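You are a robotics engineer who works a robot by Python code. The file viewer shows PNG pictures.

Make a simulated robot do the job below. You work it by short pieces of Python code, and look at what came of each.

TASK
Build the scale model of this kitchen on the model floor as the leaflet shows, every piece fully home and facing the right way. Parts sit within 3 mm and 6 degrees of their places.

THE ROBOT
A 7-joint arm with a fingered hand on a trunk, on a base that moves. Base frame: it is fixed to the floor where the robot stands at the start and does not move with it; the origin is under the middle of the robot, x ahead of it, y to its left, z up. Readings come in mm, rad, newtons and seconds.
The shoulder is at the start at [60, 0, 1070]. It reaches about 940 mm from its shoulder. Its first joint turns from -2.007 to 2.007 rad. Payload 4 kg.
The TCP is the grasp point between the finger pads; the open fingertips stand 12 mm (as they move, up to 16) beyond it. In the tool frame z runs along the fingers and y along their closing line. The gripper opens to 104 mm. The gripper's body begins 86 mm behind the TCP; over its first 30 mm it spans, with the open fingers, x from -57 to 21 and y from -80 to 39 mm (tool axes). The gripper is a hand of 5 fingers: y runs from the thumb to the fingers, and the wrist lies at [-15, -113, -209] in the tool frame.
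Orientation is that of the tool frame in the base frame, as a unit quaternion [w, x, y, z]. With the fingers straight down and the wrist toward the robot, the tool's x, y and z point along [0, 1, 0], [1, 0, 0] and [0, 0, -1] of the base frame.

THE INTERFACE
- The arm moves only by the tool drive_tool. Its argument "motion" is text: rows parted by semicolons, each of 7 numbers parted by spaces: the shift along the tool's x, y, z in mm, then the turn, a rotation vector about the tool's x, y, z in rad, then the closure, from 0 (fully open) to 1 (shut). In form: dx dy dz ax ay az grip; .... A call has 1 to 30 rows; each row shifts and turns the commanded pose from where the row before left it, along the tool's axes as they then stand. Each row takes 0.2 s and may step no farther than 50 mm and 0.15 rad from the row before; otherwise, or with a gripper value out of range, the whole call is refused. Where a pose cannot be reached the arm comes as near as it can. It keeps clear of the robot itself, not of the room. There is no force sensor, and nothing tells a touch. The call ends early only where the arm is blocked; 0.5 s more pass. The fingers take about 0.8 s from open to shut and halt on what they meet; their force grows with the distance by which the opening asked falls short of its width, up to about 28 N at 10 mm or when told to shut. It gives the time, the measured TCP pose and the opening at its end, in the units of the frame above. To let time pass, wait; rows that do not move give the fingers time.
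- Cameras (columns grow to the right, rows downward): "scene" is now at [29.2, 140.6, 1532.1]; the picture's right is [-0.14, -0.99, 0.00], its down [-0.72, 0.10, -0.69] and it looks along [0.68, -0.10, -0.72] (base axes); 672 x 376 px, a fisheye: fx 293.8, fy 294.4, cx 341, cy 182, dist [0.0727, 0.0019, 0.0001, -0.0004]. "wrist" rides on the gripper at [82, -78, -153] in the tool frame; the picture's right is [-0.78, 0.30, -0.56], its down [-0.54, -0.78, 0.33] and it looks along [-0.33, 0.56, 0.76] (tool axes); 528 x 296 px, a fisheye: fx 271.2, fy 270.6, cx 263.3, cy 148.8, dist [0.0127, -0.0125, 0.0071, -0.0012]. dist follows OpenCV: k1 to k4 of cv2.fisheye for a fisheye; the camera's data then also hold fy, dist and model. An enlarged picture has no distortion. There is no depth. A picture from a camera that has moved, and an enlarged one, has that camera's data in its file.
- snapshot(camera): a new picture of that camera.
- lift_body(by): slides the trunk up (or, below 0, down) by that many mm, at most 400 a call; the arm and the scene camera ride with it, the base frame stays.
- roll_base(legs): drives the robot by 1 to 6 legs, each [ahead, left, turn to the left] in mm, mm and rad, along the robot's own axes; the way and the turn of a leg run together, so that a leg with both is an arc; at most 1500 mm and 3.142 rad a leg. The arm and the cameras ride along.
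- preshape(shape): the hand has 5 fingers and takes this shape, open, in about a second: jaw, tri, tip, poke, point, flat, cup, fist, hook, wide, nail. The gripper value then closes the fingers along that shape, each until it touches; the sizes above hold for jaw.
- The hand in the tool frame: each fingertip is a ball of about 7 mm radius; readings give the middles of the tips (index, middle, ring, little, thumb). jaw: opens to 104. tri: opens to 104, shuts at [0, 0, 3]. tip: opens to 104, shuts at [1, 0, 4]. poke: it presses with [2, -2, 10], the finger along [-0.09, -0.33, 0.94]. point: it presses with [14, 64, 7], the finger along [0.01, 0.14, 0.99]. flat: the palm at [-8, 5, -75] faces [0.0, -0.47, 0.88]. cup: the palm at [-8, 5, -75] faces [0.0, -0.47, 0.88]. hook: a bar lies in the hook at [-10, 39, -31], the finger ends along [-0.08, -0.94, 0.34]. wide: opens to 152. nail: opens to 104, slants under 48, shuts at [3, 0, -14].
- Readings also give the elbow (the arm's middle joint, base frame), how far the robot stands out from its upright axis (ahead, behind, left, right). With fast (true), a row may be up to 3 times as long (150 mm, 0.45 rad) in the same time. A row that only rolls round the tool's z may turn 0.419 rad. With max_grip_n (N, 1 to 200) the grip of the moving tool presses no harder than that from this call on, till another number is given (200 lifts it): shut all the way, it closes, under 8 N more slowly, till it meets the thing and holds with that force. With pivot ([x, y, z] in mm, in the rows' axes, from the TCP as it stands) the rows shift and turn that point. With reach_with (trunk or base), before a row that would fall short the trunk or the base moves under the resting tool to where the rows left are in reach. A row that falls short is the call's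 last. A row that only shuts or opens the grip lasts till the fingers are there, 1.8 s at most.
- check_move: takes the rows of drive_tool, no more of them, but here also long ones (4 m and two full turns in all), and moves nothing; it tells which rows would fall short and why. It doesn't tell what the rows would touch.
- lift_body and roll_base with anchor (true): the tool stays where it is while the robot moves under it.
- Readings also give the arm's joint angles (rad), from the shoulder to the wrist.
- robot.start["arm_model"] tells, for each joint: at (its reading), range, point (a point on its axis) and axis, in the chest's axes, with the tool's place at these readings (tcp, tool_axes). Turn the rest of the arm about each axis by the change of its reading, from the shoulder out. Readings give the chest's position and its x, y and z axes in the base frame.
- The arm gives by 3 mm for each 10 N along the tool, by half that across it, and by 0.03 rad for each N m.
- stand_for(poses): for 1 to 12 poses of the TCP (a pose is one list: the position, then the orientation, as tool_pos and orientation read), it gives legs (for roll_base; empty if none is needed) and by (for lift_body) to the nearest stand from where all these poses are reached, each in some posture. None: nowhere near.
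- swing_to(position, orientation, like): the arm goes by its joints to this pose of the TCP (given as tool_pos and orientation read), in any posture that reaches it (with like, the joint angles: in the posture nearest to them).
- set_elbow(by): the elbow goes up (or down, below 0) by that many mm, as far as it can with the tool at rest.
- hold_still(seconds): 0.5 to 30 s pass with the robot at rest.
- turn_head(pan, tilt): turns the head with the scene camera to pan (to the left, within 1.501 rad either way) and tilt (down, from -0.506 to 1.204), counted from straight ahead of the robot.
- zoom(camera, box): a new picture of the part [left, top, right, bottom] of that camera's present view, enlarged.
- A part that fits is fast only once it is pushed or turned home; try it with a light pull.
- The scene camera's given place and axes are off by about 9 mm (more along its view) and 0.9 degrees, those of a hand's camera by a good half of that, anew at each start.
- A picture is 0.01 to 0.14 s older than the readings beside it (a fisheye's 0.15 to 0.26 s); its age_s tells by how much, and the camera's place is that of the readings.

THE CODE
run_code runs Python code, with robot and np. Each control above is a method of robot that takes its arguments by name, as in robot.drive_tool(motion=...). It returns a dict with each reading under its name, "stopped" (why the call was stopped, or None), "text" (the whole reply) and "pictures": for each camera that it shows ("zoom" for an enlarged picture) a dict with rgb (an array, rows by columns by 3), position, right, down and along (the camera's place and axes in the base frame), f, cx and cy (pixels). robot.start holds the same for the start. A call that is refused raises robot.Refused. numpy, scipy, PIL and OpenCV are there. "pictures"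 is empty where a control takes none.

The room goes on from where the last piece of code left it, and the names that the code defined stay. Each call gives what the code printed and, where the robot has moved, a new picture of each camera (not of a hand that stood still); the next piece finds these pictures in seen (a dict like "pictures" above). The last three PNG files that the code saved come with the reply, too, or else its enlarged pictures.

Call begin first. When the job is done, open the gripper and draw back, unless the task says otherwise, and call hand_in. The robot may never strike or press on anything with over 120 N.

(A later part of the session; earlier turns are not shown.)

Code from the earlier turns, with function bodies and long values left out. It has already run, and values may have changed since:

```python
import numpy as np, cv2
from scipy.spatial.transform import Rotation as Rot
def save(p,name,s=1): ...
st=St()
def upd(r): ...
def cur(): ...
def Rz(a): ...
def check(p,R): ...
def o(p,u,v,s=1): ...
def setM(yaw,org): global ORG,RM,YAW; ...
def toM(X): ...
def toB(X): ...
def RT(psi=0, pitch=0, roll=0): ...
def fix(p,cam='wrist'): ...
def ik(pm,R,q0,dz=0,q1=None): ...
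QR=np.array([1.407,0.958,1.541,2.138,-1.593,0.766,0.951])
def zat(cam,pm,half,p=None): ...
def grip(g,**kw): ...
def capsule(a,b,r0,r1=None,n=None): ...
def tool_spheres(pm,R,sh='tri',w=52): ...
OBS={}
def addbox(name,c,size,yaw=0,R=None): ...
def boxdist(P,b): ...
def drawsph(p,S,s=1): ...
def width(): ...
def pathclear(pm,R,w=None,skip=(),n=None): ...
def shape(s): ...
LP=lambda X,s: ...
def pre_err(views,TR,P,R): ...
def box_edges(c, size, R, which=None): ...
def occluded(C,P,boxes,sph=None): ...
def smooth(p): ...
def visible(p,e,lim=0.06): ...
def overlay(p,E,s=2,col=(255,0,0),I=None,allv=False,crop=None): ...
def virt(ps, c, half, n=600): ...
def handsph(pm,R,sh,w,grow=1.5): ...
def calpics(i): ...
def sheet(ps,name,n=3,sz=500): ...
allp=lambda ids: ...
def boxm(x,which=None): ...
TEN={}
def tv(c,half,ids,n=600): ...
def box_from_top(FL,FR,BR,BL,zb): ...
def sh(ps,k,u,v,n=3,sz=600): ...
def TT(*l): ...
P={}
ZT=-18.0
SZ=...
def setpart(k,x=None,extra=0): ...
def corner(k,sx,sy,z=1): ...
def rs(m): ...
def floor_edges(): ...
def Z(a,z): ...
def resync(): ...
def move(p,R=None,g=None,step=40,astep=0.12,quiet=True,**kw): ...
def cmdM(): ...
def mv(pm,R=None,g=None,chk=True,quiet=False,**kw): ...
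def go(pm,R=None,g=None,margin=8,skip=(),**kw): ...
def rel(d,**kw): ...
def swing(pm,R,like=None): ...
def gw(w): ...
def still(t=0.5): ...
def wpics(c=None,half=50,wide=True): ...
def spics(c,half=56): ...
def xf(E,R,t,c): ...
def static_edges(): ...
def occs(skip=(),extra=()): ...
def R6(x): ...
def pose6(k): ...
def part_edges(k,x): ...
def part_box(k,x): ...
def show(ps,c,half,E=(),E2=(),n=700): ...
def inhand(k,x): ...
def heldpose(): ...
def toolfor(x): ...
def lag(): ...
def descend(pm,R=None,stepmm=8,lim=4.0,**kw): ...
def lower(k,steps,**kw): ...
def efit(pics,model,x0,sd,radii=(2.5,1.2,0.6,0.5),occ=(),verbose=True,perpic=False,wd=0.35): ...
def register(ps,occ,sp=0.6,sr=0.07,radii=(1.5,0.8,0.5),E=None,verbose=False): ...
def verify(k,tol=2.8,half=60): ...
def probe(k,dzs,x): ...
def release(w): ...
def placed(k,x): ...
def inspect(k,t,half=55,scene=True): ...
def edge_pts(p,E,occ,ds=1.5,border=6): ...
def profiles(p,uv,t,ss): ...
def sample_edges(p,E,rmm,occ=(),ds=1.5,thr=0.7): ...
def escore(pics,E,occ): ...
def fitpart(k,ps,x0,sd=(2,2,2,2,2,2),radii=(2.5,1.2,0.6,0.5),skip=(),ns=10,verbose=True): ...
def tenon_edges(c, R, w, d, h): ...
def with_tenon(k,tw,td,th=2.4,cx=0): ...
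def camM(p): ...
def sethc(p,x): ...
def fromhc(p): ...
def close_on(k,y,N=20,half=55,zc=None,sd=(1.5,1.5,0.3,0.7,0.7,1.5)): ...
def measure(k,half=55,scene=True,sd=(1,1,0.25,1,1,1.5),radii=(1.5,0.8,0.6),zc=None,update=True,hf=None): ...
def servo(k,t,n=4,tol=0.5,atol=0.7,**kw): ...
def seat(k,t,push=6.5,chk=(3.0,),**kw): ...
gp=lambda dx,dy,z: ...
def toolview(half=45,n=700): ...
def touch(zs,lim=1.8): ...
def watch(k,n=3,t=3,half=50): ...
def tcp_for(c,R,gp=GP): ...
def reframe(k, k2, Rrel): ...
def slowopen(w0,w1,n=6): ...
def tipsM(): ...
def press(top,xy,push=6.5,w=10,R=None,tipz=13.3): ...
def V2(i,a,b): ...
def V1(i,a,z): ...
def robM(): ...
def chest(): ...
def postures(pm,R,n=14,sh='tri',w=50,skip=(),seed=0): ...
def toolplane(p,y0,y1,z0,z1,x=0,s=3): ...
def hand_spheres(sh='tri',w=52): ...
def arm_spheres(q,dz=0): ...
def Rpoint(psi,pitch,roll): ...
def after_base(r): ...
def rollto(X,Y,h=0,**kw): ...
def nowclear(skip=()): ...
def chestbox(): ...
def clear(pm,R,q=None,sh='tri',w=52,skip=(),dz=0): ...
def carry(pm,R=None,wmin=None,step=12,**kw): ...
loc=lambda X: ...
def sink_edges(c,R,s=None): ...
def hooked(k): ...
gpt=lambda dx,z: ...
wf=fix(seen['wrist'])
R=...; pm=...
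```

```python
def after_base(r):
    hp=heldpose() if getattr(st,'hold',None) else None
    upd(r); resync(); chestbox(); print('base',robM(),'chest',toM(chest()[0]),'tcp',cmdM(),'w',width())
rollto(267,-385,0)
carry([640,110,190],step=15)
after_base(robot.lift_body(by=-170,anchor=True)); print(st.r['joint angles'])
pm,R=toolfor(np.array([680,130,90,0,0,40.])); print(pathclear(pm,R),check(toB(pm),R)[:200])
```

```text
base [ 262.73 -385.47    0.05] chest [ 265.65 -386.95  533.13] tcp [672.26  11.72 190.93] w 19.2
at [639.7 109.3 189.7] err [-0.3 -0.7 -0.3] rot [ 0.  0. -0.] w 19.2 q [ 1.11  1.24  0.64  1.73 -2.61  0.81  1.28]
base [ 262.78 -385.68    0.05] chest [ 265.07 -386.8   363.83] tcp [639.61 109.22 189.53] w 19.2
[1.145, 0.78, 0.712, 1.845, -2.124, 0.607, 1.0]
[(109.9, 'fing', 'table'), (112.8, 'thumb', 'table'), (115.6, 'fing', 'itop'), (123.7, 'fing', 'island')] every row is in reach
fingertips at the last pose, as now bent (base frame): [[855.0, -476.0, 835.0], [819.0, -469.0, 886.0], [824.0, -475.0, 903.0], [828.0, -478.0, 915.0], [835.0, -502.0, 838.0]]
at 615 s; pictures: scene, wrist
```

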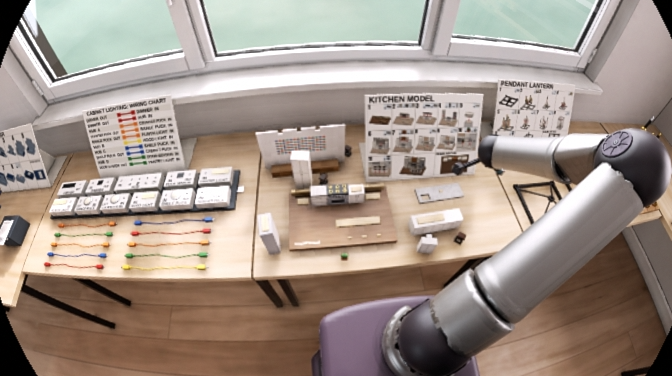

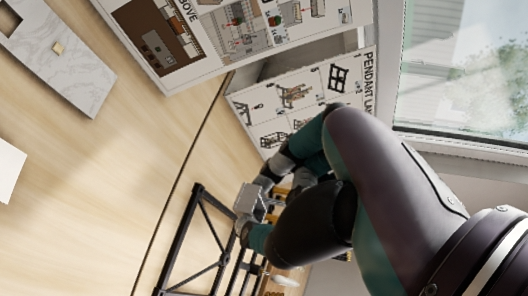

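```python
carry(pm,R,step=20); print(nowclear())
for X_,Y_,ps_ in ((670,90,86),(670,120,86),(670,120,75)):
    pm,R=toolfor(np.array([X_,Y_,-14,0,0,ps_])); print(X_,Y_,ps_,pathclear(pm,R,skip=('table',))[:2],check(toB(pm),R).split('\n')[0][:130])
```

```text
at [674.6 124.3 102.6] err [ 0.9  0.  -0.5] rot [-0.2  0.3 -0.1] w 18.7 q [ 1.48  1.16  0.82  1.62 -2.63 -0.11  0.45]
[(109.4, 'fing', 'table'), (112.2, 'thumb', 'table'), (115.7, 'fing', 'itop')]
670 90 86 [(48.8, 'wrist', 'lantern'), (50.7, 'fore', 'lantern')] every row is in reach
670 120 86 [(45.9, 'fing', 'itop'), (48.7, 'wrist', 'lantern')] every row is in reach
670 120 75 [(41.2, 'fing', 'itop'), (61.6, 'palm', 'island')] every row is in reach
at 619 s; pictures: scene, wrist
```

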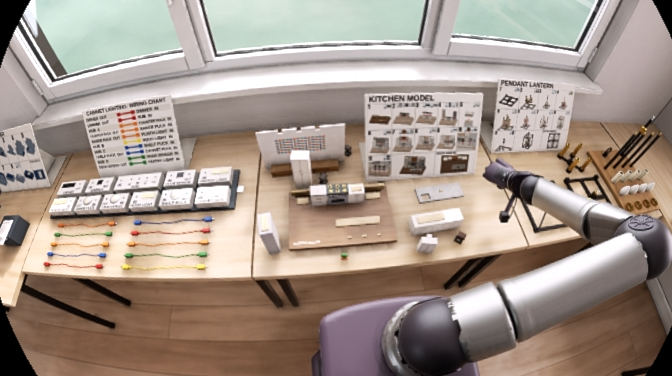

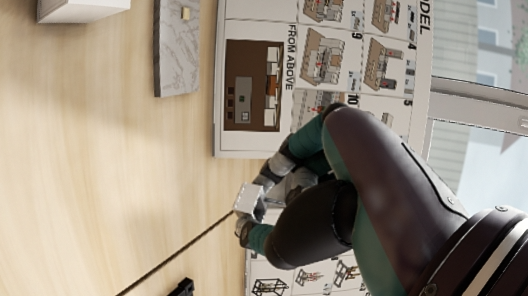

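```python
pm,R=toolfor(np.array([670,100,0,0,0,86.])); carry(pm,R,step=15,skip=('table',)); still()
def rawmeasure(k,half=44,sd=(1,1,0.4,2,2,2),zc=None):
    c=heldpose()[:3]+[0,0,SZ[k][2]/2 if zc is None else zc]; ps=wpics(c,half,wide=False); x0=fromhc(ps[0]); x=fitpart(k,ps,x0,sd,(1.5,0.8,0.6),ns=6); sethc(ps[0],x)
    rawmeasure.I=show(ps,c,max(SZ[k])*0.5+22,part_edges(k,x),n=600); return x
x=rawmeasure('sink'); inhand('sink',x)
pm,R=toolfor(np.array([670,100,ZT+3,0,0,86.])); mv(pm,R,step=4,astep=0.02); still()
x=rawmeasure('sink'); inhand('sink',x); z0=cmdM()[2]; touch(z0-np.arange(1,5.1,1),lim=1.2)
x=rawmeasure('sink'); print(lag())
slowopen(19,36,4); st.hold=None
ax=RM.T@st.cmd[1]; rel(Rz(86)@[-18,0,8],step=5); rel(Rz(86)@[-15,0,50],step=12)
setpart('sink',[*x[:2],ZT,x[5],*SZ['sink']]); y=verify('sink',half=44); setpart('sink',[*y[:2],ZT,y[5],*SZ['sink']]); sheet([rawmeasure.I,verify.I],'a.png',2,600)
```

```text
at [670.7  90.5  13.1] err [ 0.9 -1.  -0. ] rot [-0.2  0.1 -0.1] w 18.7 q [ 1.2   1.33  0.27  1.1  -2.48 -1.09 -0.14]
fit sink [671.12  95.87  -2.58  -1.87   3.66  85.83] n 72 med 0.03 score 2.59
at [669.3  93.8   0. ] err [ 0.2 -0.8 -0.4] rot [-0.1  0.2  0.1] w 18.7 q [ 1.23  1.4   0.3   1.06 -2.46 -1.12 -0.21]
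fit sink [668.94  98.79 -14.06   0.1    1.19  85.72] n 73 med 0.07 score 3.02
z -0.5 lag -0.5 | z -1.5 lag -1.1 | z -2.5 lag -0.3 | z -3.5 lag 0.6 | z -4.5 lag -0.8 | 
fit sink [669.87  99.18 -17.48  -0.07   1.88  85.66] n 71 med 0.06 score 3.06
[-0.71 -0.13 -0.83]
at [668.3  77.4   1.8] err [ 0.4  0.8 -1.6] rot [-0.1  0.3 -0. ] w 36.7 q [ 1.25  1.37  0.29  1.11 -2.45 -1.12 -0.24]
at [666.9  60.8  51.9] err [ 0.  -0.9 -1.5] rot [-0.1  0.3 -0. ] w 36.7 q [ 1.29  1.25  0.3   1.22 -2.46 -1.13 -0.22]
fit sink [670.25  99.96 -18.     0.     0.    85.06] n 126 med 0.04 score 2.79
at 634 s; pictures: scene, wrist, a.png
```

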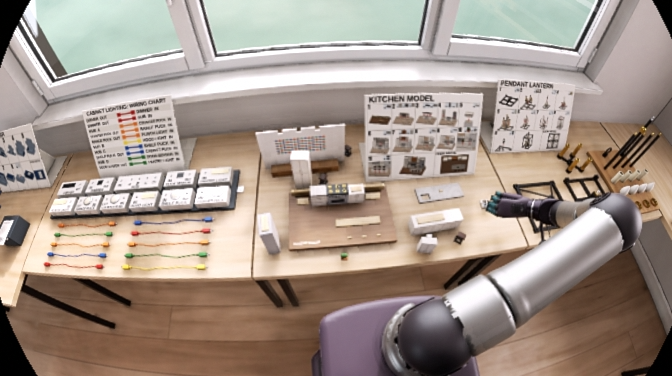

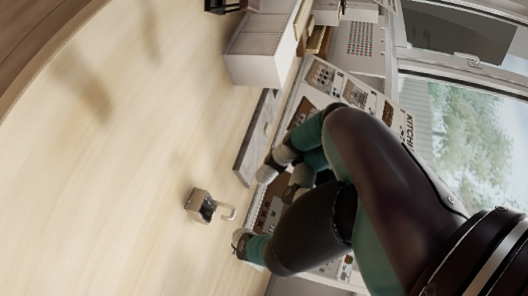

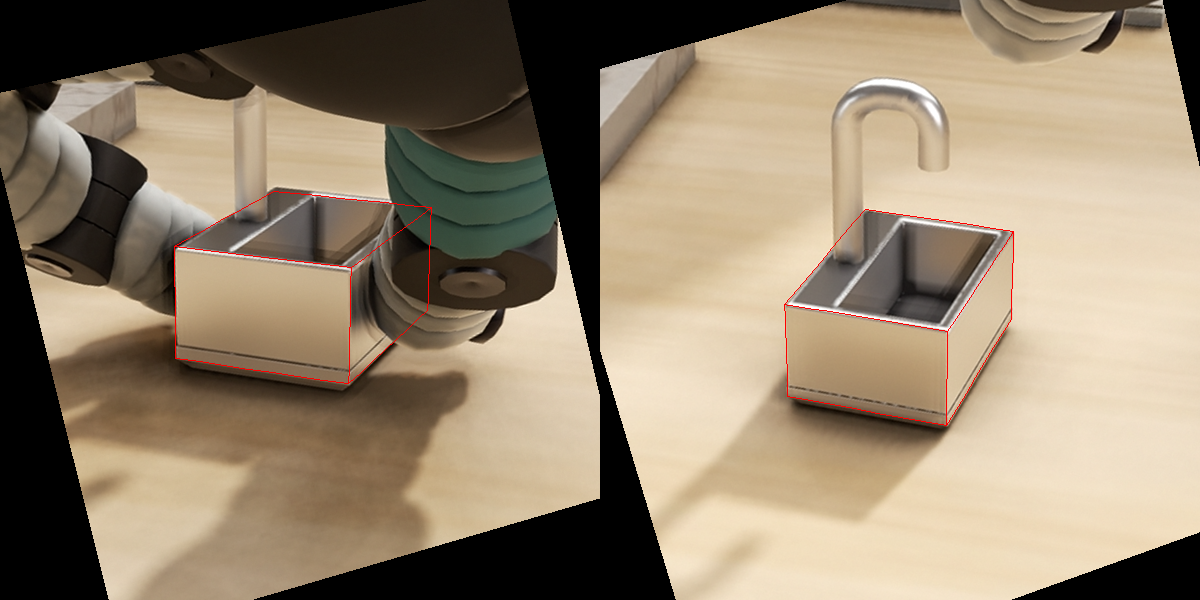

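```python
addbox('tap',P['sink'][:3]+[0,0,27],[15,4,26])
go([620,60,200],RT(60,0,-20)); go([400,60,330],RT(10,0,0))
q,e=ik([270,70,360],RT(0),QR); swing([270,70,360],RT(0),q)
after_base(robot.lift_body(by=170)); rollto(267,-172,0)
Rg=RT(-14.4,0,-45); go([220,330,400],RT(-20,0,-15))
q,e=ik([215,400,300],RT(-20,0,-25),np.array([0.14,1.17,0.64,1.63,-1.78,1.11,1.84])); swing([215,400,300],RT(-20,0,-25),q)
u=P['upB']; gpu=lambda dx,dy,z: tcp_for(u[:3]+Rz(u[3])@[dx,dy,z],Rg)
for ro in (-40,-45,-50):
  for pi in (0,-3):
    Rg=RT(-14.4,pi,ro); print(ro,pi,[clear(gpu(dx,5.1,z),Rg,None,'tip',44,skip=('upB','hookB'))[:2] for dx,z in ((0,61),(-25,85))])
```

```text
at [619.7  57.7 199.4] err [-0.3 -2.3 -0.6] rot [-0.3 -0.   0.2] w 36.7 q [ 1.09  0.74  0.15  1.51 -2.41 -1.06  0.57]
at [399.6  59.  329.5] err [-0.4 -1.  -0.5] rot [-0.2  0.   0.1] w 36.7 q [ 0.66  0.06  0.11  2.03 -2.45 -0.67  1.94]
swung [270.91  70.54 360.33] [ 1.48  0.81  1.97  2.09 -1.23  1.02  0.9 ] [ 514.6  -306.59  603.53]
base [ 262.78 -385.68    0.05] chest [ 265.45 -387.72  530.73] tcp [271.38  69.18 528.93] w 37.0
base [ 266.18 -176.57    0.05] chest [ 267.96 -174.87  530.13] tcp [273.89 282.04 529.23] w 37.0
at [220.5 328.7 402.3] err [ 0.5 -1.3  2.3] rot [ 0.4 -0.3 -0.1] w 37.0 q [ 0.57  0.7   1.17  2.   -1.55  1.2   1.62]
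swung [213.07 399.08 300.03] [ 0.14  0.93  0.68  1.69 -1.6   1.16  1.6 ] [306.04 161.62 740.53]
-40 0 [[(16.5, 'fing', 'roomwall'), (16.9, 'palm', 'roomwall')], [(0.2, 'palm', 'sill'), (10.3, 'fing', 'roomwall')]]
-40 -3 [[(13.9, 'palm', 'roomwall'), (15.2, 'fing', 'roomwall')], [(-1.6, 'palm', 'sill'), (7.7, 'palm', 'roomwall')]]
-45 0 [[(15.7, 'palm', 'roomwall'), (16.0, 'fing', 'roomwall')], [(2.6, 'palm', 'sill'), (9.4, 'palm', 'roomwall')]]
-45 -3 [[(13.0, 'palm', 'roomwall'), (14.7, 'fing', 'roomwall')], [(0.9, 'palm', 'sill'), (6.7, 'palm', 'roomwall')]]
-50 0 [[(14.6, 'palm', 'roomwall'), (15.4, 'fing', 'roomwall')], [(5.5, 'palm', 'sill'), (8.3, 'palm', 'roomwall')]]
-50 -3 [[(12.2, 'palm', 'roomwall'), (14.3, 'fing', 'roomwall')], [(3.9, 'palm', 'sill'), (5.9, 'palm', 'roomwall')]]
at 651 s; pictures: scene, wrist
```

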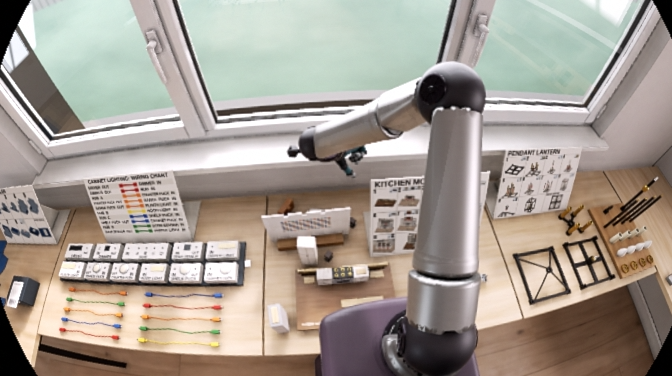

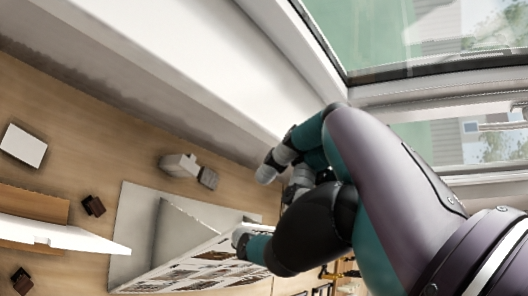

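```python
Rg=RT(-14.4,0,-45); grip(gw(45)); g0=gpu(0,5.1,60.5); print(g0)
go([215,410,200],RT(-20,0,-30)); go([235,436,95],Rg,step=15); go([275,472,g0[2]+2],step=12); go([305,g0[1],g0[2]],step=8); print(nowclear())
y=verify('upB',half=56); verify.I.save('a.png'); print(pathclear(g0,Rg))
```

```text
[352.77 482.75  45.33]
at [215.8 410.3 198.7] err [ 0.8  0.3 -1.3] rot [-0.1  0.1 -0. ] w 43.3 q [ 0.02  1.19  0.55  1.54 -1.71  1.17  1.68]
at [233.7 436.5  95.9] err [-1.3  0.5  0.9] rot [-0.2 -0.   0.2] w 43.3 q [-0.13  1.52  0.41  1.19 -1.79  1.23  1.51]
at [275.3 471.4  46.9] err [ 0.3 -0.6 -0.4] rot [-0.1 -0.2  0. ] w 43.3 q [-0.1   1.67  0.36  0.96 -1.81  1.12  1.42]
at [304.5 483.7  46.3] err [-0.5  1.   1. ] rot [ 0.1 -0.1 -0. ] w 43.3 q [-0.05  1.68  0.35  0.93 -1.84  1.08  1.4 ]
[(14.7, 'palm', 'roomwall'), (15.2, 'fing', 'roomwall'), (19.6, 'fing', 'upB')]
fit upB [355.58 477.89 -19.99   0.     0.   -14.26] n 223 med 0.08 score 2.32
[(4.5, 'fing', 'hookB'), (6.5, 'thumb', 'upB'), (11.2, 'fing', 'upB'), (14.8, 'palm', 'roomwall')]
at 658 s; pictures: scene, wrist, a.png
```

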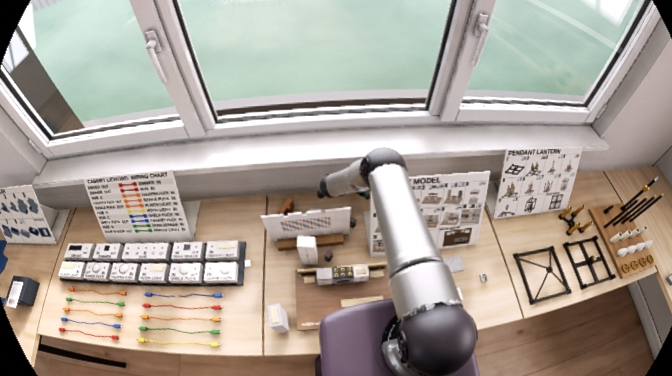

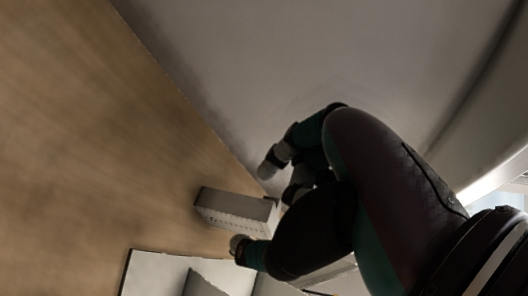

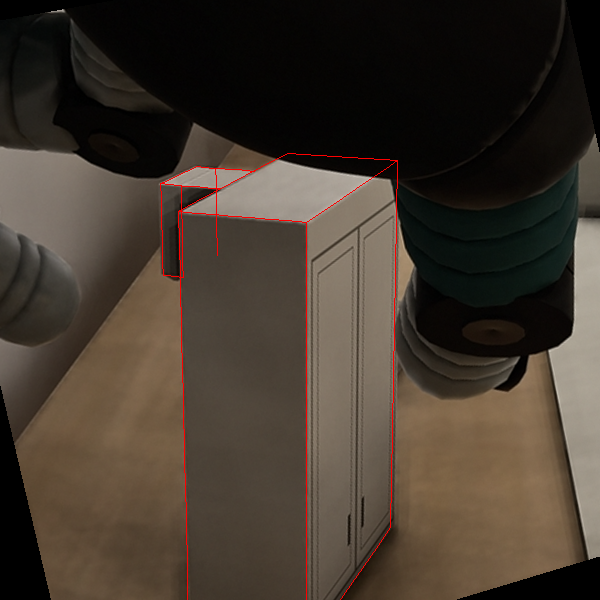

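```python
print(np.round(toM(cur()[0]),1) if False else '', cmdM(), lag(), width(), st.__dict__.keys() if hasattr(st,'__dict__') else st)
r=robot.snapshot(camera='wrist'); save(r['pictures']['wrist'],'w.png',2)
r=robot.snapshot(camera='scene'); save(r['pictures']['scene'],'s.png',2)
print(gpu(0,0,45.3), Rg)
for k in ['upB','hookB','sill','leaflet','strut','strut2','standplate','ctB','roomwall','window','lantern']: print(k,OBS[k])
```

```text
[305.   482.75  45.33] [-0.25  1.14  1.  ] 43.3 dict_keys(['r', 'grip', 'log', 'sh', 'cmd', 'hold', 'hc', 'virt'])
[351.5  477.81  30.13] [[-0.    1.    0.  ]
 [ 0.71  0.   -0.71]
 [-0.71  0.   -0.71]]
upB (array([353.82, 477.21,  16.  ]), array([23. ,  9.9, 34. ]), array([[ 0.97,  0.25,  0.  ],
       [-0.25,  0.97, -0.  ],
       [-0.  ,  0.  ,  1.  ]]))
hookB (array([357.57, 491.74,  42.5 ]), array([7.  , 5.15, 7.5 ]), array([[ 0.97,  0.25,  0.  ],
       [-0.25,  0.97, -0.  ],
       [-0.  ,  0.  ,  1.  ]]))
sill (array([270., 608., 198.]), array([1200.,  100.,   19.]), array([[1., 0., 0.],
       [0., 1., 0.],
       [0., 0., 1.]]))
leaflet (array([477.  , 313.2 , 115.25]), array([211.5 ,   2.5 , 153.29]), array([[ 1.  , -0.  ,  0.  ],
       [ 0.  ,  0.86,  0.51],
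       [-0.  , -0.51,  0.86]]))
strut (array([351., 330.,  20.]), array([ 2., 90., 38.]), array([[1., 0., 0.],
       [0., 1., 0.],
       [0., 0., 1.]]))
strut2 (array([351., 350., 100.]), array([ 2., 35., 50.]), array([[1., 0., 0.],
       [0., 1., 0.],
       [0., 0., 1.]]))
standplate (array([477., 332., -17.]), array([212.  ,  99.  ,   1.25]), array([[1., 0., 0.],
       [0., 1., 0.],
       [0., 0., 1.]]))
ctB (array([462.  , 482.6 , -13.55]), array([24.55, 18.  ,  4.45]), array([[ 0.98,  0.19,  0.  ],
       [-0.19,  0.98, -0.  ],
       [-0.  ,  0.  ,  1.  ]]))
roomwall (array([ 270.,  655., -100.]), array([1200.,  100.,  280.]), array([[1., 0., 0.],
       [0., 1., 0.],
       [0., 0., 1.]]))
window (array([270., 700., 900.]), array([1200.,  100.,  700.]), array([[1., 0., 0.],
       [0., 1., 0.],
       [0., 0., 1.]]))
lantern (array([1020.,  200.,   50.]), array([190., 250.,  70.]), array([[1., 0., 0.],
       [0., 1., 0.],
       [0., 0., 1.]]))
at 658 s; pictures: w.png, s.png
```

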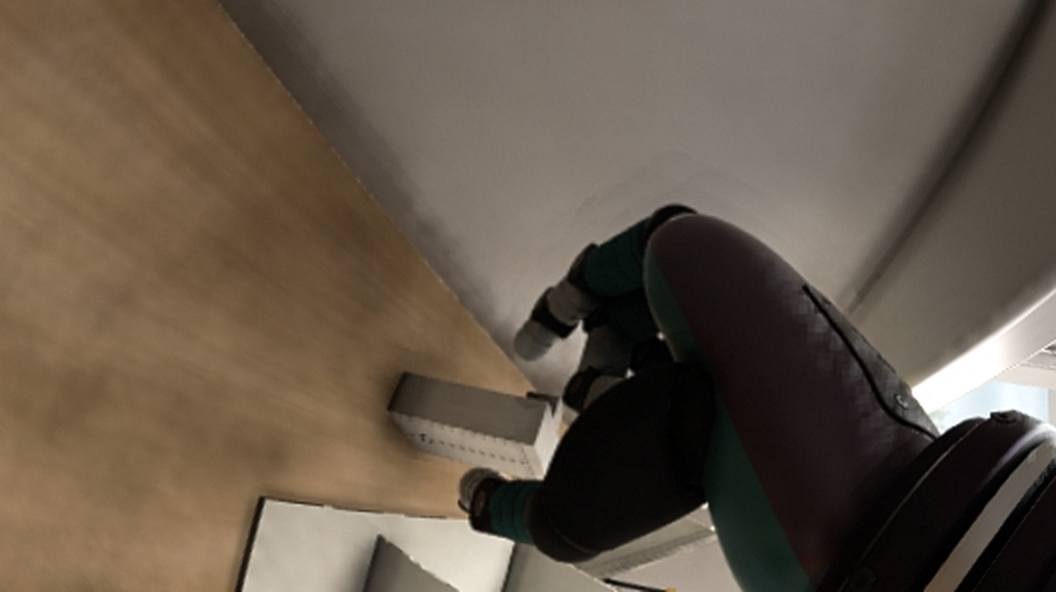

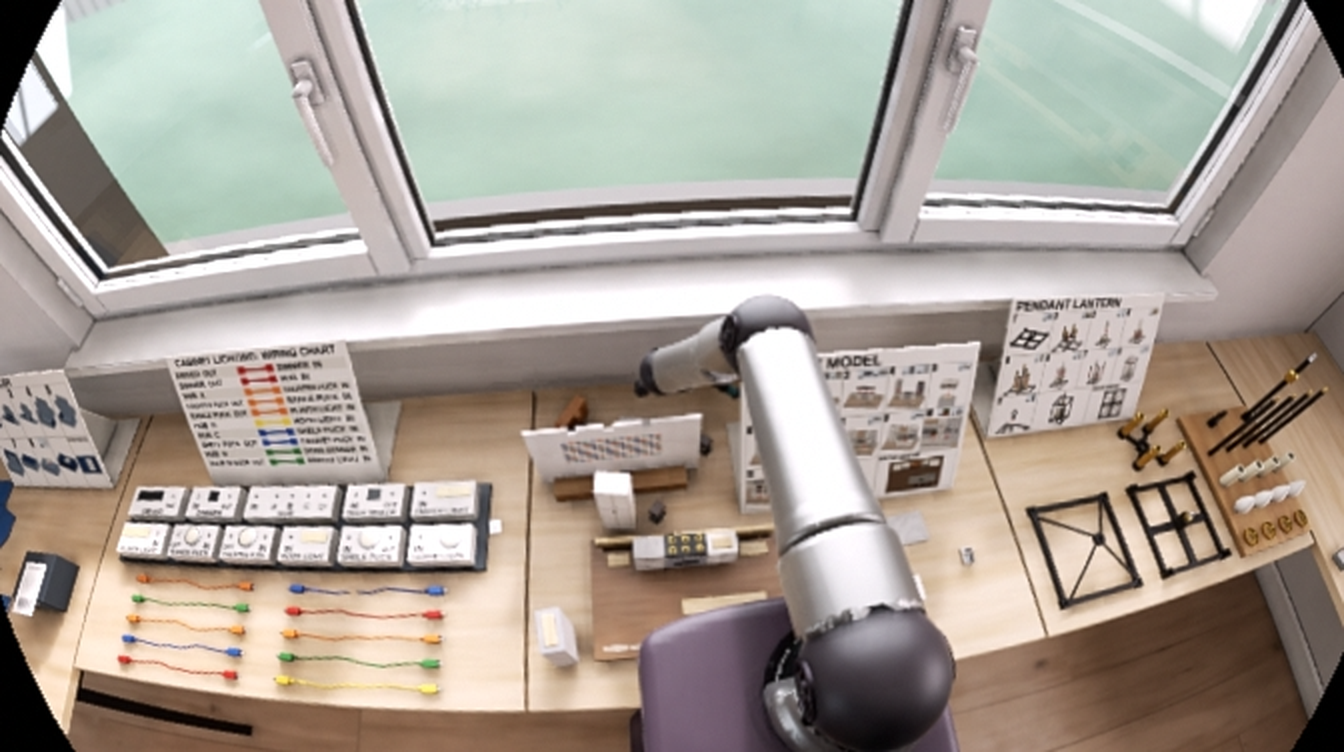

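```python
import sys
import os
big={k:v for k,v in globals().items() if isinstance(v,str) and len(v)>300 and not k.startswith('__')}
print({k:len(v) for k,v in big.items()}); print([f for f in os.listdir('.') if not f.endswith('.png')][:30])
```

```text
{'src2': 1580, 'src3': 2869, 'src4': 5457, 'src5': 4440, 'src6': 2156, 'src7': 3190, 'src8': 2491}
['h1.py', 'h5.py', 'now.json', '.link', 'h7.py', '.new', '.mark', 'h2.py', 'h4.py', '.shown', 'h3.py', 'h8.py', 'printed.txt', 'h6.py', 'pics']
at 658 s; pictures: none, as the robot has not moved
```

```python
y=verify('upB',tol=4); I1=verify.I
descend([328,483.8,45],stepmm=12)
y2=verify('upB',tol=5); I2=verify.I
print(nowclear(), tipsM())
sheet([I1,I2],'a.png',2,600)
```

```text
fit upB [355.51 477.67 -19.82   0.     0.   -14.24] n 229 med 0.08 score 2.35
down at [329.03 484.27  45.83] lag [1.03 0.47 0.83]
fit upB [356.94 478.33 -19.48   0.     0.   -14.22] n 234 med 0.09 score 2.28
[(11.0, 'fing', 'hookB'), (11.2, 'thumb', 'upB'), (11.9, 'fing', 'upB')] [[338.08 511.99  43.93]
 [301.7  486.65  85.94]
 [305.45 483.01 103.57]
 [308.36 480.   114.82]
 [324.02 453.76  43.48]]
at 662 s; pictures: scene, wrist, a.png
```

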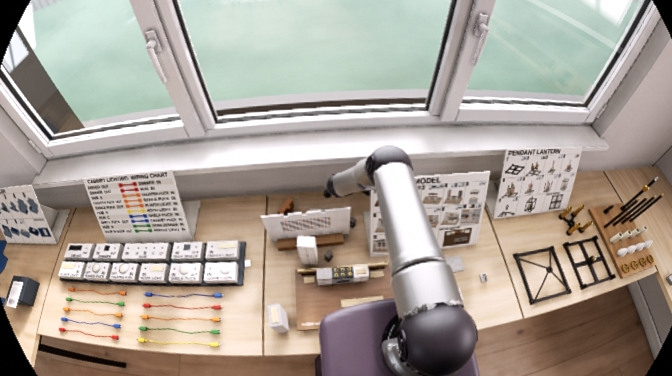

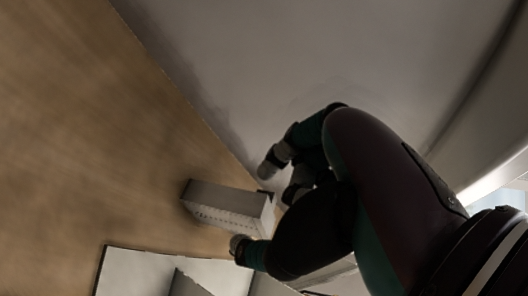

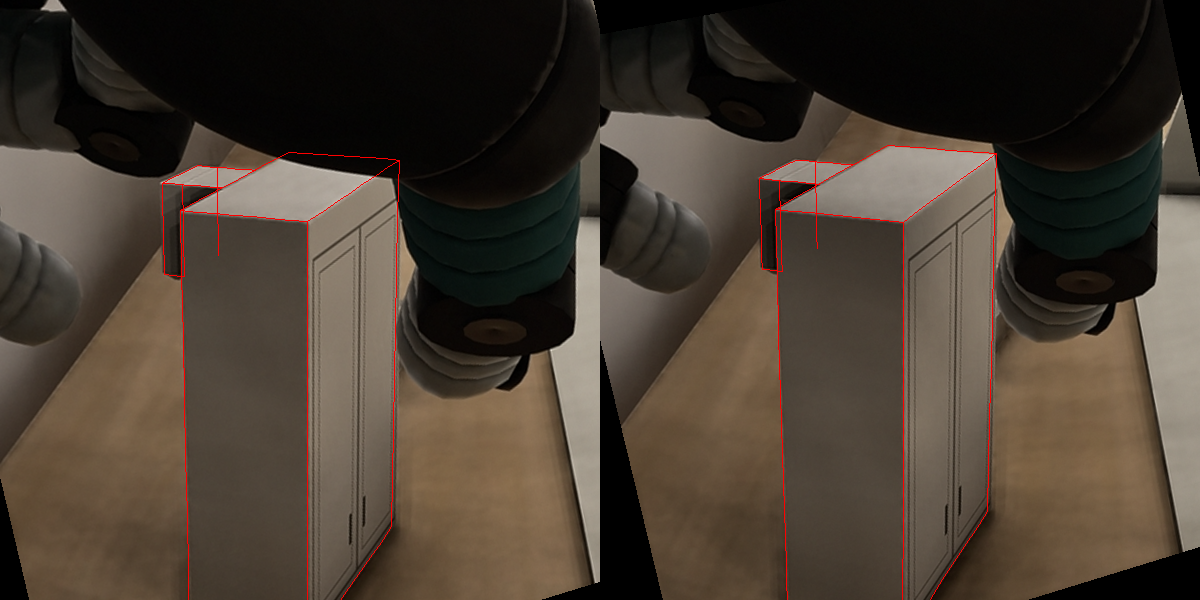

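```python
setpart('upB',np.r_[356.9,478.3,-19.3,-14.2,46,19.8,68]); addbox('hookB',np.array([356.9,478.3,41.2])+Rz(-14.2)@[0,15.05,0],(14,10.3,15),-14.2)
print(pathclear([355.3,484.3,43],Rg))
descend([355.3,484.3,43],stepmm=7)
y=verify('upB',tol=3); print(tipsM()[[0,4]], tipsM()[[0,4]].mean(0), y[:3]+Rz(y[5])@[0,5.15,60.5]); verify.I.save('a.png')
```

```text
[(4.8, 'fing', 'hookB'), (6.1, 'thumb', 'upB'), (13.6, 'fing', 'upB'), (14.1, 'palm', 'roomwall')]
down at [354.99 485.14  43.83] lag [-0.31  0.84  0.83]
fit upB [354.91 478.25 -18.79   0.     0.   -14.16] n 226 med 0.08 score 2.13
[[364.25 513.12  41.74]
 [350.1  454.91  41.26]] [357.18 484.02  41.5 ] [356.17 483.24  41.71]
at 666 s; pictures: scene, wrist, a.png
```

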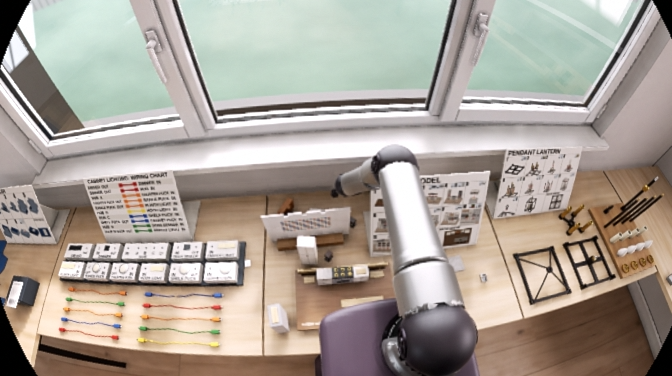

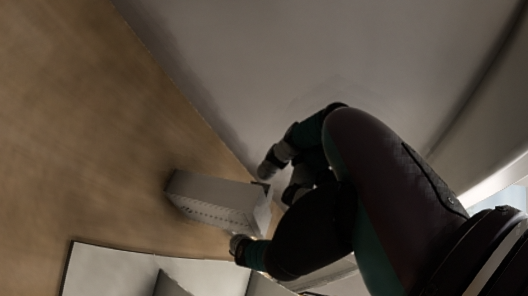

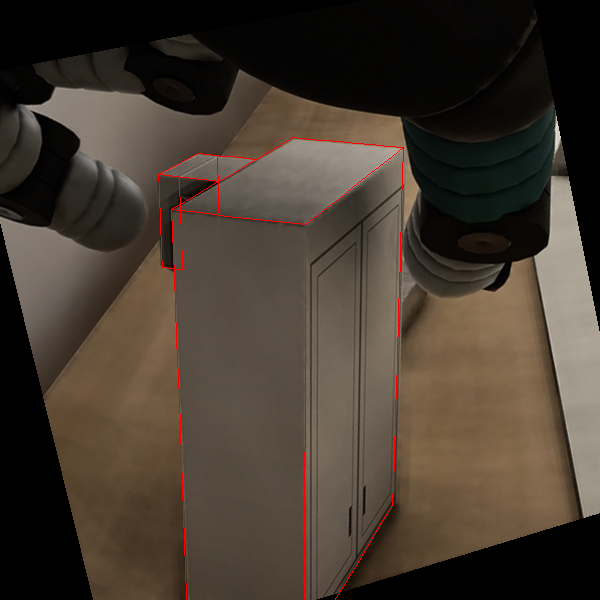

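```python
rel([-0.5,-0.6,0.3],quiet=True,chk=False)
y[:2]=[355.4,478.2]
x=close_on('upB',y,N=10,zc=48); OBS.pop('hookB',None); I1=close_on.I
print(tipsM()[[0,4]], lag())
rel([0,0,5],step=2,quiet=True,chk=False); still(); x=rawmeasure('upB',half=55,zc=45); print(width(),lag())
sheet([I1,rawmeasure.I],'a.png',2,600)
```

```text
w 27.6 [[0.0, 20.8, 2.5], [-8.8, -4.2, -57.8], [-25.1, -5.7, -63.8], [-37.4, -6.3, -69.6], [0.5, -19.5, 3.4]]
fit upB [355.92 479.59 -18.35  -1.23  -0.2  -15.45] n 191 med 0.05 score 2.11
[[362.05 504.81  41.98]
 [352.35 465.69  40.95]] [0.39 1.39 0.43]
fit upB [356.02 478.17 -14.88  -1.22  -0.2  -15.37] n 189 med 0.06 score 2.21
26.6 [ 0.61 -0.12 -0.27]
at 670 s; pictures: scene, wrist, a.png
```

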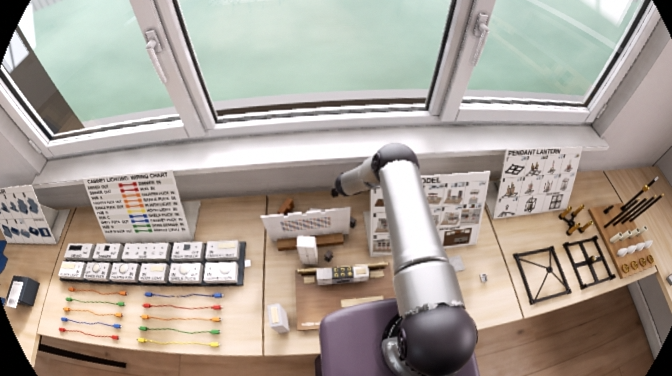

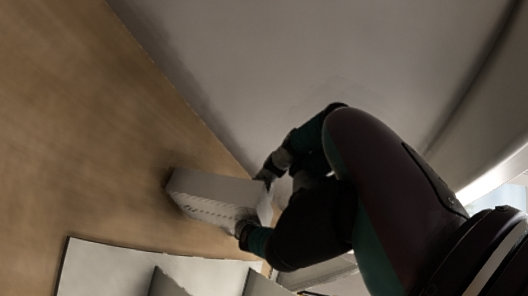

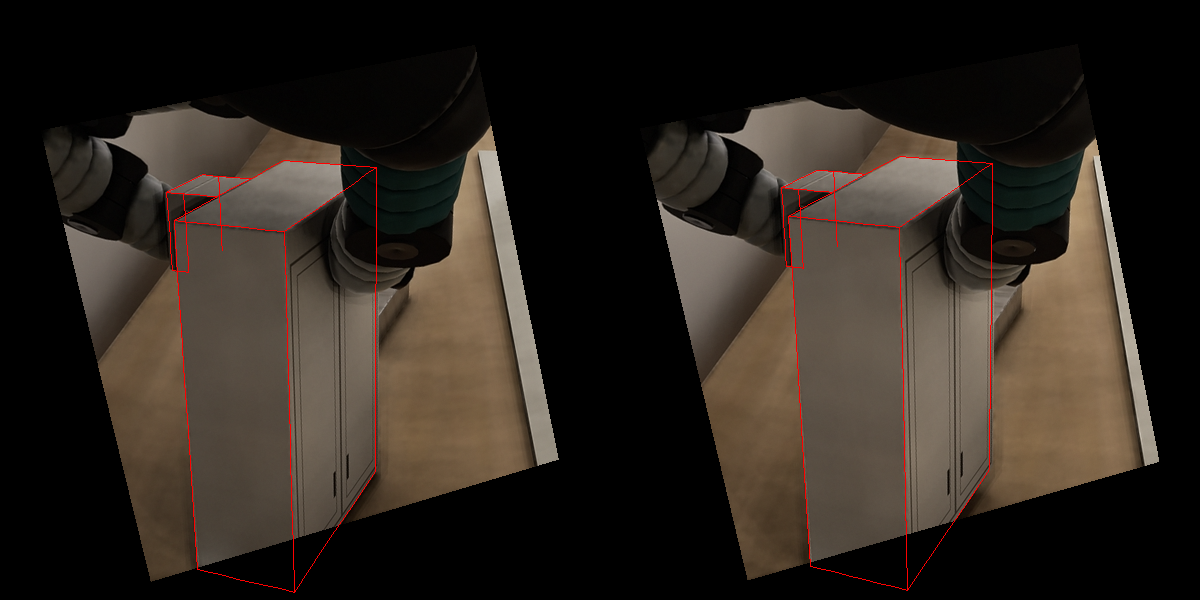

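```python
still(2); print('w',width()); x=rawmeasure('upB',half=55,zc=45); inhand('upB',x+np.r_[-lag(),0,0,0]); print(heldpose(),cmdM())
def chain(pts,R,q=None,sh=None,w=None,held=True,n=15,skip=()):
    q=np.array(st.r['joint angles']) if q is None else q; sh=sh or st.sh; w=width() if w is None else w
    Rs=R if isinstance(R,list) else [R]*len(pts)
    for a,b,Ra,Rb in zip(pts[:-1],pts[1:],Rs[:-1],Rs[1:]):
        a=np.array(a,float);b=np.array(b,float); rv=Rot.from_matrix(Ra.T@Rb).as_rotvec(); m=int(max(np.linalg.norm(b-a)/n,np.linalg.norm(rv)/0.08))+1; wo=[]; em=0; hw=[]
        for t in np.linspace(0,1,m+1)[1:]:
            p=a+(b-a)*t; Rt=Ra@Rot.from_rotvec(rv*t).as_matrix(); q,e=ik(p,Rt,q); em=max(em,e); wo+=clear(p,Rt,q,sh,w,skip)[:4]
            if held and getattr(st,'hold',None):
                k,tt,Rr=st.hold; Rm=RM.T@Rt; s=np.array(SZ[k],float); G=np.array([[i,j,l] for i in np.linspace(-.5,.5,max(3,int(s[0]/8))) for j in np.linspace(-.5,.5,max(3,int(s[1]/8))) for l in np.linspace(0,1,max(2,int(s[2]/12)))])*s
                G=G@(Rm@Rr).T+p+Rm@tt; hw+=[(round(float(boxdist(G,bb).min()),1),nm) for nm,bb in OBS.items() if nm not in skip and nm!='table']
        wo.sort(); out=[];sn=set()
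        for x_ in wo:
            if x_[1:] not in sn: sn.add(x_[1:]); out.append(x_)
        print(b,'e %.3f'%em,out[:3],'held',min(hw) if hw else None,'q',q)
    return q
c0=cmdM()
chain([c0,[275,478,50],[180,490,50],[85,497,50],[72,500,45]],Rg)
```

```text
w 27.5
fit upB [355.31 477.1  -15.12  -2.12   0.05 -14.04] n 191 med 0.05 score 2.19
[354.69 477.22 -14.75  -2.12   0.05 -14.04] [354.8 483.7  48.3]
[275. 478.  50.] e 0.000 [(15.7, 'palm', 'roomwall'), (20.0, 'fing', 'roomwall'), (24.3, 'curl', 'roomwall')] held (25.5, 'standplate') q [-0.11  1.68  0.36  0.92 -1.79  1.12  1.4 ]
[180. 490.  50.] e 0.000 [(8.4, 'palm', 'roomwall'), (12.7, 'fing', 'roomwall'), (17.0, 'curl', 'roomwall')] held (27.2, 'standplate') q [-0.29  1.79  0.45  0.63 -1.7   1.22  1.24]
[ 85. 497.  50.] e 0.050 [(1.4, 'palm', 'roomwall'), (5.7, 'fing', 'roomwall'), (10.0, 'curl', 'roomwall')] held (31.0, 'top') q [-0.55  2.02  0.59  0.04 -1.62  1.27  0.97]
[ 72. 500.  45.] e 0.093 [(-1.6, 'palm', 'roomwall'), (2.7, 'fing', 'roomwall'), (7.0, 'curl', 'roomwall')] held (32.0, 'top') q [-0.56  2.02  0.62  0.04 -1.66  1.24  0.98]
at 672 s; pictures: scene, wrist, 1705_zoom.png
```

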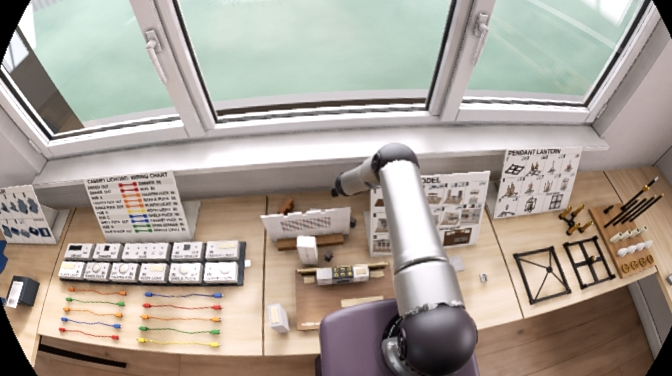

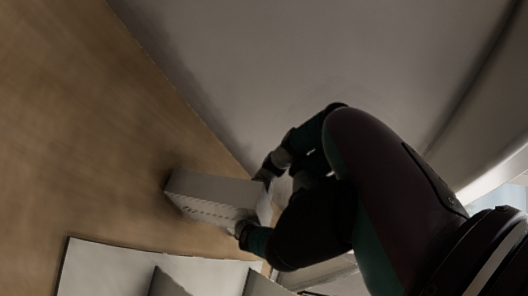

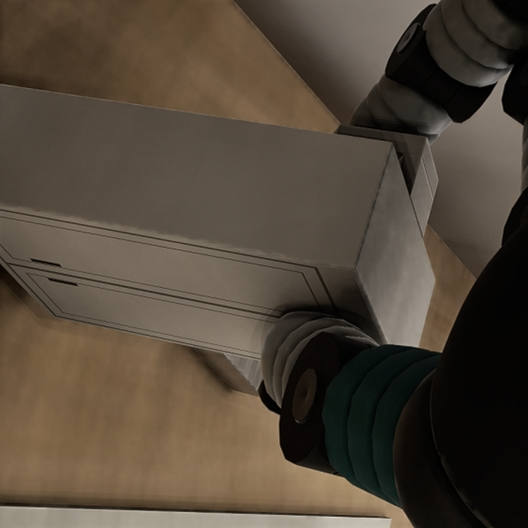

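```python
print(OBS['chest'])
q1=chain([c0,[275,474,50],[238,440,95],[232,425,150],[228,405,230],[228,250,245]],Rg)
print('A'); chain([[228,250,245],[400,120,200],[620,20,150],[620,20,45]],Rg,q1)
print('B'); chain([[228,250,245],[200,120,230],[95,80,160],[95,80,63]],Rg,q1)
print('C'); chain([[228,250,245],[370,120,200],[375,120,45]],Rg,q1)
```

```text
(array([ 267.96, -149.87,  390.13]), array([155. , 135. ,  47.5]), array([[ 1., -0.,  0.],
       [ 0.,  1.,  0.],
       [ 0.,  0.,  1.]]))
[275. 474.  50.] e 0.000 [(16.3, 'palm', 'roomwall'), (20.6, 'fing', 'roomwall'), (24.7, 'palm', 'sill')] held (21.6, 'standplate') q [-0.11  1.67  0.36  0.94 -1.8   1.12  1.41]
[238. 440.  95.] e 0.000 [(11.9, 'palm', 'sill'), (23.6, 'curl', 'sill'), (31.2, 'palm', 'roomwall')] held (18.9, 'standplate') q [-0.14  1.52  0.39  1.17 -1.78  1.21  1.5 ]
[232. 425. 150.] e 0.000 [(19.4, 'palm', 'sill'), (27.0, 'curl', 'sill'), (27.6, 'fing', 'sill')] held (37.0, 'stoolB') q [-0.12  1.37  0.42  1.34 -1.75  1.25  1.52]
[228. 405. 230.] e 0.000 [(29.7, 'palm', 'sill'), (33.5, 'thumb', 'leaflet'), (34.0, 'fing', 'sill')] held (16.6, 'leaflet') q [-0.09  1.16  0.47  1.52 -1.68  1.3   1.49]
[228. 250. 245.] e 0.000 [(22.4, 'fing', 'leaflet'), (33.8, 'thumb', 'leaflet'), (42.8, 'curl', 'leaflet')] held (8.9, 'wall') q [-0.13  1.01  0.54  2.02 -1.65  1.4   1.87]
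A
[400. 120. 200.] e 0.000 [(21.5, 'wrist', 'chest'), (23.1, 'fore', 'chest'), (86.3, 'cam', 'chest')] held (92.0, 'leaflet') q [ 0.09  1.18  0.2   2.46 -2.22  1.41  2.43]
[620.  20. 150.] e 0.100 [(-29.3, 'fore', 'chest'), (-25.9, 'wrist', 'chest'), (62.5, 'cam', 'chest')] held (58.1, 'island') q [ 0.26  1.66 -0.59  2.26 -2.85  1.41  2.99]
[620.  20.  45.] e 0.087 [(-9.0, 'fore', 'chest'), (20.7, 'wrist', 'chest'), (26.6, 'cam', 'upA')] held (49.3, 'island') q [ 0.32  1.88 -0.53  1.99 -2.85  1.37  2.99]
B
[200. 120. 230.] e 0.000 [(56.3, 'wrist', 'chest'), (58.1, 'fore', 'chest'), (87.3, 'palm', 'chest')] held (97.2, 'wall') q [-0.33  1.11  0.63  2.22 -1.5   1.52  2.25]
[ 95.  80. 160.] e 0.000 [(59.4, 'wrist', 'chest'), (63.6, 'fore', 'chest'), (71.4, 'cam', 'fridge')] held (67.5, 'ctA') q [-0.61  1.38  0.67  1.88 -1.41  1.61  2.3 ]
[95. 80. 63.] e 0.000 [(-0.5, 'cam', 'fridge'), (24.3, 'fing', 'ctA'), (25.5, 'wrist', 'fridge')] held (-0.4, 'floor') q [-0.67  1.61  0.57  1.67 -1.51  1.53  2.31]
C
[370. 120. 200.] e 0.000 [(21.5, 'wrist', 'chest'), (23.2, 'fore', 'chest'), (86.3, 'cam', 'chest')] held (92.7, 'leaflet') q [ 0.01  1.18  0.28  2.44 -2.1   1.42  2.43]
[375. 120.  45.] e 0.000 [(21.5, 'wrist', 'chest'), (23.2, 'fore', 'chest'), (30.6, 'thumb', 'island')] held (19.7, 'floor') q [-0.03  1.67  0.16  2.04 -2.23  1.43  2.52]
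at 672 s; pictures: none, as the robot has not moved
```

```python
for p in ([315,480,50],[275,474,50],[236,438,95],[230,425,150]):
    carry(p,Rg,step=8,quiet=True,margin=8); print(cmdM(),lag(),width())
still(); x=rawmeasure('upB',half=55,zc=45); print(heldpose()); rawmeasure.I.save('a.png')
chain([cmdM(),[225,405,235],[222,385,265],[222,250,265],[200,120,230],[130,85,160],[130,85,64]],Rg);
```

```text
[315. 480.  50.] [-1.03  0.03  0.53] 27.5
[275. 474.  50.] [0.03 0.17 0.93] 27.5
[236. 438.  95.] [-0.49 -0.44  0.33] 27.5
[230. 425. 150.] [ 0.72 -1.07  1.33] 27.5
fit upB [230.06 417.66  89.37  -1.98  -0.63 -15.01] n 208 med 0.05 score 2.44
[229.89 418.52  86.95  -2.12   0.05 -14.04]
[225. 405. 235.] e 0.000 [(29.7, 'palm', 'sill'), (34.0, 'fing', 'sill'), (36.4, 'thumb', 'leaflet')] held (18.4, 'leaflet') q [-0.08  1.14  0.49  1.53 -1.68  1.31  1.48]
[222. 385. 265.] e 0.000 [(32.3, 'fing', 'leaflet'), (37.9, 'thumb', 'leaflet'), (54.9, 'curl', 'leaflet')] held (17.4, 'leaflet') q [-0.07  1.05  0.52  1.63 -1.64  1.34  1.49]
[222. 250. 265.] e 0.000 [(30.9, 'fing', 'leaflet'), (54.0, 'thumb', 'leaflet'), (64.1, 'curl', 'leaflet')] held (18.8, 'leaflet') q [-0.12  0.94  0.57  2.04 -1.6   1.41  1.83]
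[200. 120. 230.] e 0.000 [(56.3, 'wrist', 'chest'), (58.1, 'fore', 'chest'), (87.3, 'palm', 'chest')] held (100.1, 'wall') q [-0.33  1.09  0.63  2.23 -1.5   1.52  2.25]
[130.  85. 160.] e 0.000 [(57.8, 'wrist', 'chest'), (61.7, 'fore', 'chest'), (68.2, 'cam', 'fridge')] held (63.3, 'ctA') q [-0.55  1.35  0.64  1.99 -1.45  1.57  2.34]
[130.  85.  64.] e 0.000 [(-27.8, 'cam', 'fridge'), (21.6, 'fing', 'ctA'), (22.0, 'fing', 'hob')] held (-1.3, 'itenon') q [-0.61  1.59  0.53  1.78 -1.56  1.5   2.36]
at 680 s; pictures: scene, wrist, a.png
```

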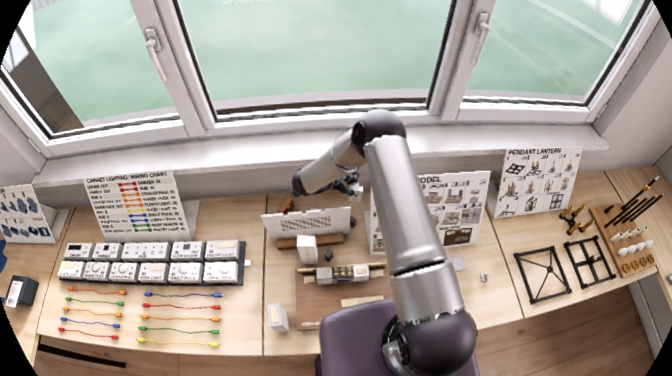

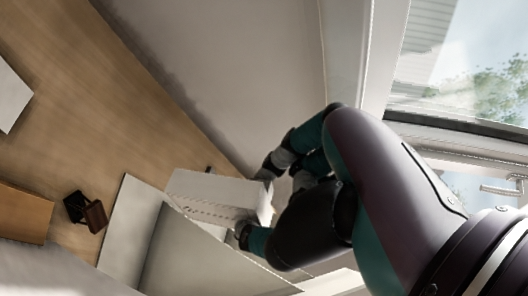

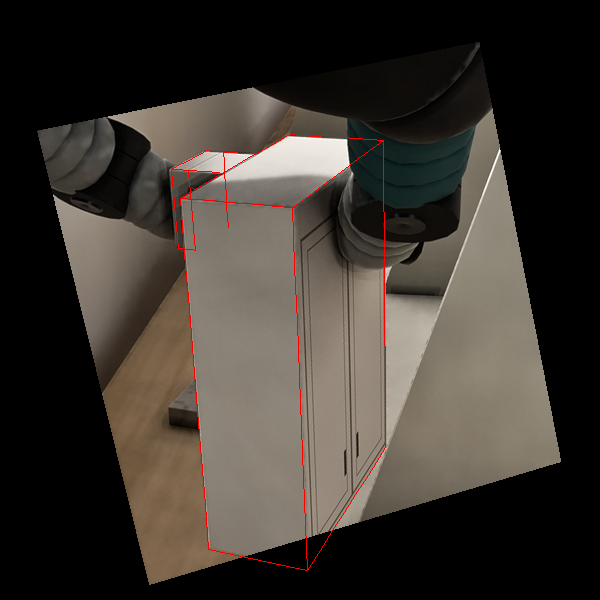

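```python
print(OBS['itenon'],TEN)
Rp=RT(25,0,-45)
chain([cmdM(),[225,405,235],[222,385,265],[222,250,265],[200,130,230],[95,95,170],[95,95,64]],[Rg]*5+[Rp]*2);
```

```text
(array([217.5,  73.3,   3.4]), array([70.2, 14.1,  3.4]), array([[1., 0., 0.],
       [0., 1., 0.],
       [0., 0., 1.]])) {'pantry': array([ 47.3 , 164.  ,   0.  ,   0.  ,  38.18,  23.65,   5.25]), 'draw': array([ 99.8 , 164.  ,   0.  ,   0.  ,  33.12,  23.65,   5.32]), 'oven': array([159.9 , 164.  ,   0.  ,   0.  ,  53.18,  23.65,   5.29]), 'door': array([220.  , 164.  ,   0.  ,   0.  ,  33.22,  23.65,   5.28]), 'fridge': array([277.6 , 164.  ,   0.  ,   0.  ,  48.21,  23.65,   5.4 ]), 'island': array([217.47,  73.26,   0.  ,  -0.02, 140.34,  28.16,   5.39]), 's1': array([184.88,  20.73,   0.  ,  -0.05,  12.09,   9.  ,   4.34]), 's2': array([229.96,  20.83,   0.  ,  -0.05,  12.12,   8.76,   4.48]), 's3': array([275.02,  20.77,   0.  ,   0.01,  12.04,   8.74,   4.66])}
[225. 405. 235.] e 0.000 [(29.7, 'palm', 'sill'), (34.0, 'fing', 'sill'), (36.4, 'thumb', 'leaflet')] held (18.4, 'leaflet') q [-0.08  1.14  0.49  1.53 -1.68  1.31  1.48]
[222. 385. 265.] e 0.000 [(32.3, 'fing', 'leaflet'), (37.9, 'thumb', 'leaflet'), (54.9, 'curl', 'leaflet')] held (17.4, 'leaflet') q [-0.07  1.05  0.52  1.63 -1.64  1.34  1.49]
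[222. 250. 265.] e 0.000 [(30.9, 'fing', 'leaflet'), (54.0, 'thumb', 'leaflet'), (64.1, 'curl', 'leaflet')] held (18.8, 'leaflet') q [-0.12  0.94  0.57  2.04 -1.6   1.41  1.83]
[200. 130. 230.] e 0.000 [(63.0, 'wrist', 'chest'), (64.8, 'fore', 'chest'), (97.2, 'palm', 'chest')] held (100.3, 'wall') q [-0.31  1.08  0.63  2.21 -1.51  1.51  2.22]
[ 95.  95. 170.] e 0.000 [(43.1, 'wrist', 'chest'), (46.2, 'fore', 'chest'), (67.2, 'palm', 'chest')] held (58.9, 'ctA') q [-0.73  1.32  0.57  2.19 -1.88  1.59  2.24]
[95. 95. 64.] e 0.000 [(22.6, 'fing', 'ctA'), (23.9, 'fing', 'draw'), (26.9, 'cam', 'fridge')] held (0.6, 'floor') q [-0.79  1.61  0.44  1.95 -2.01  1.55  2.29]
at 680 s; pictures: none, as the robot has not moved
```

```python
for p,R_ in (([225,405,235],Rg),([222,385,265],Rg),([222,250,265],Rg),([200,130,230],Rg),([95,92,170],Rp),([95,92,80],Rp)):
    carry(p,R_,step=10,quiet=True,margin=8); print(cmdM(),lag(),width(),nowclear()[0])
still(); x=measure('upB',half=55,zc=40,scene=False,sd=(1,1,1,2,2,2))
```

```text
[225. 405. 235.] [-1.   -0.09  0.03] 27.5 (37.4, 'thumb', 'leaflet')
[222. 385. 265.] [-0.42 -0.44  0.03] 27.5 (33.8, 'fing', 'leaflet')
[222. 250. 265.] [-0.72  1.11  1.83] 25.9 (107.7, 'fing', 'leaflet')
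[200. 130. 230.] [ 0.81 -0.56  2.03] 25.8 (61.4, 'wrist', 'chest')
[ 95.  92. 170.] [ 1.14 -0.88  1.73] 26.0 (48.2, 'fore', 'chest')
[95. 92. 80.] [ 0.37 -1.09  0.83] 27.0 (32.0, 'fing', 'ctA')
meas [101.55  86.98  18.02  -3.49  -0.56  26.52] moved in hand [ 1.95  0.24 -0.14 -1.42 -0.14  2.02] n 223 med 0.07
at 696 s; pictures: scene, wrist, a.png
```

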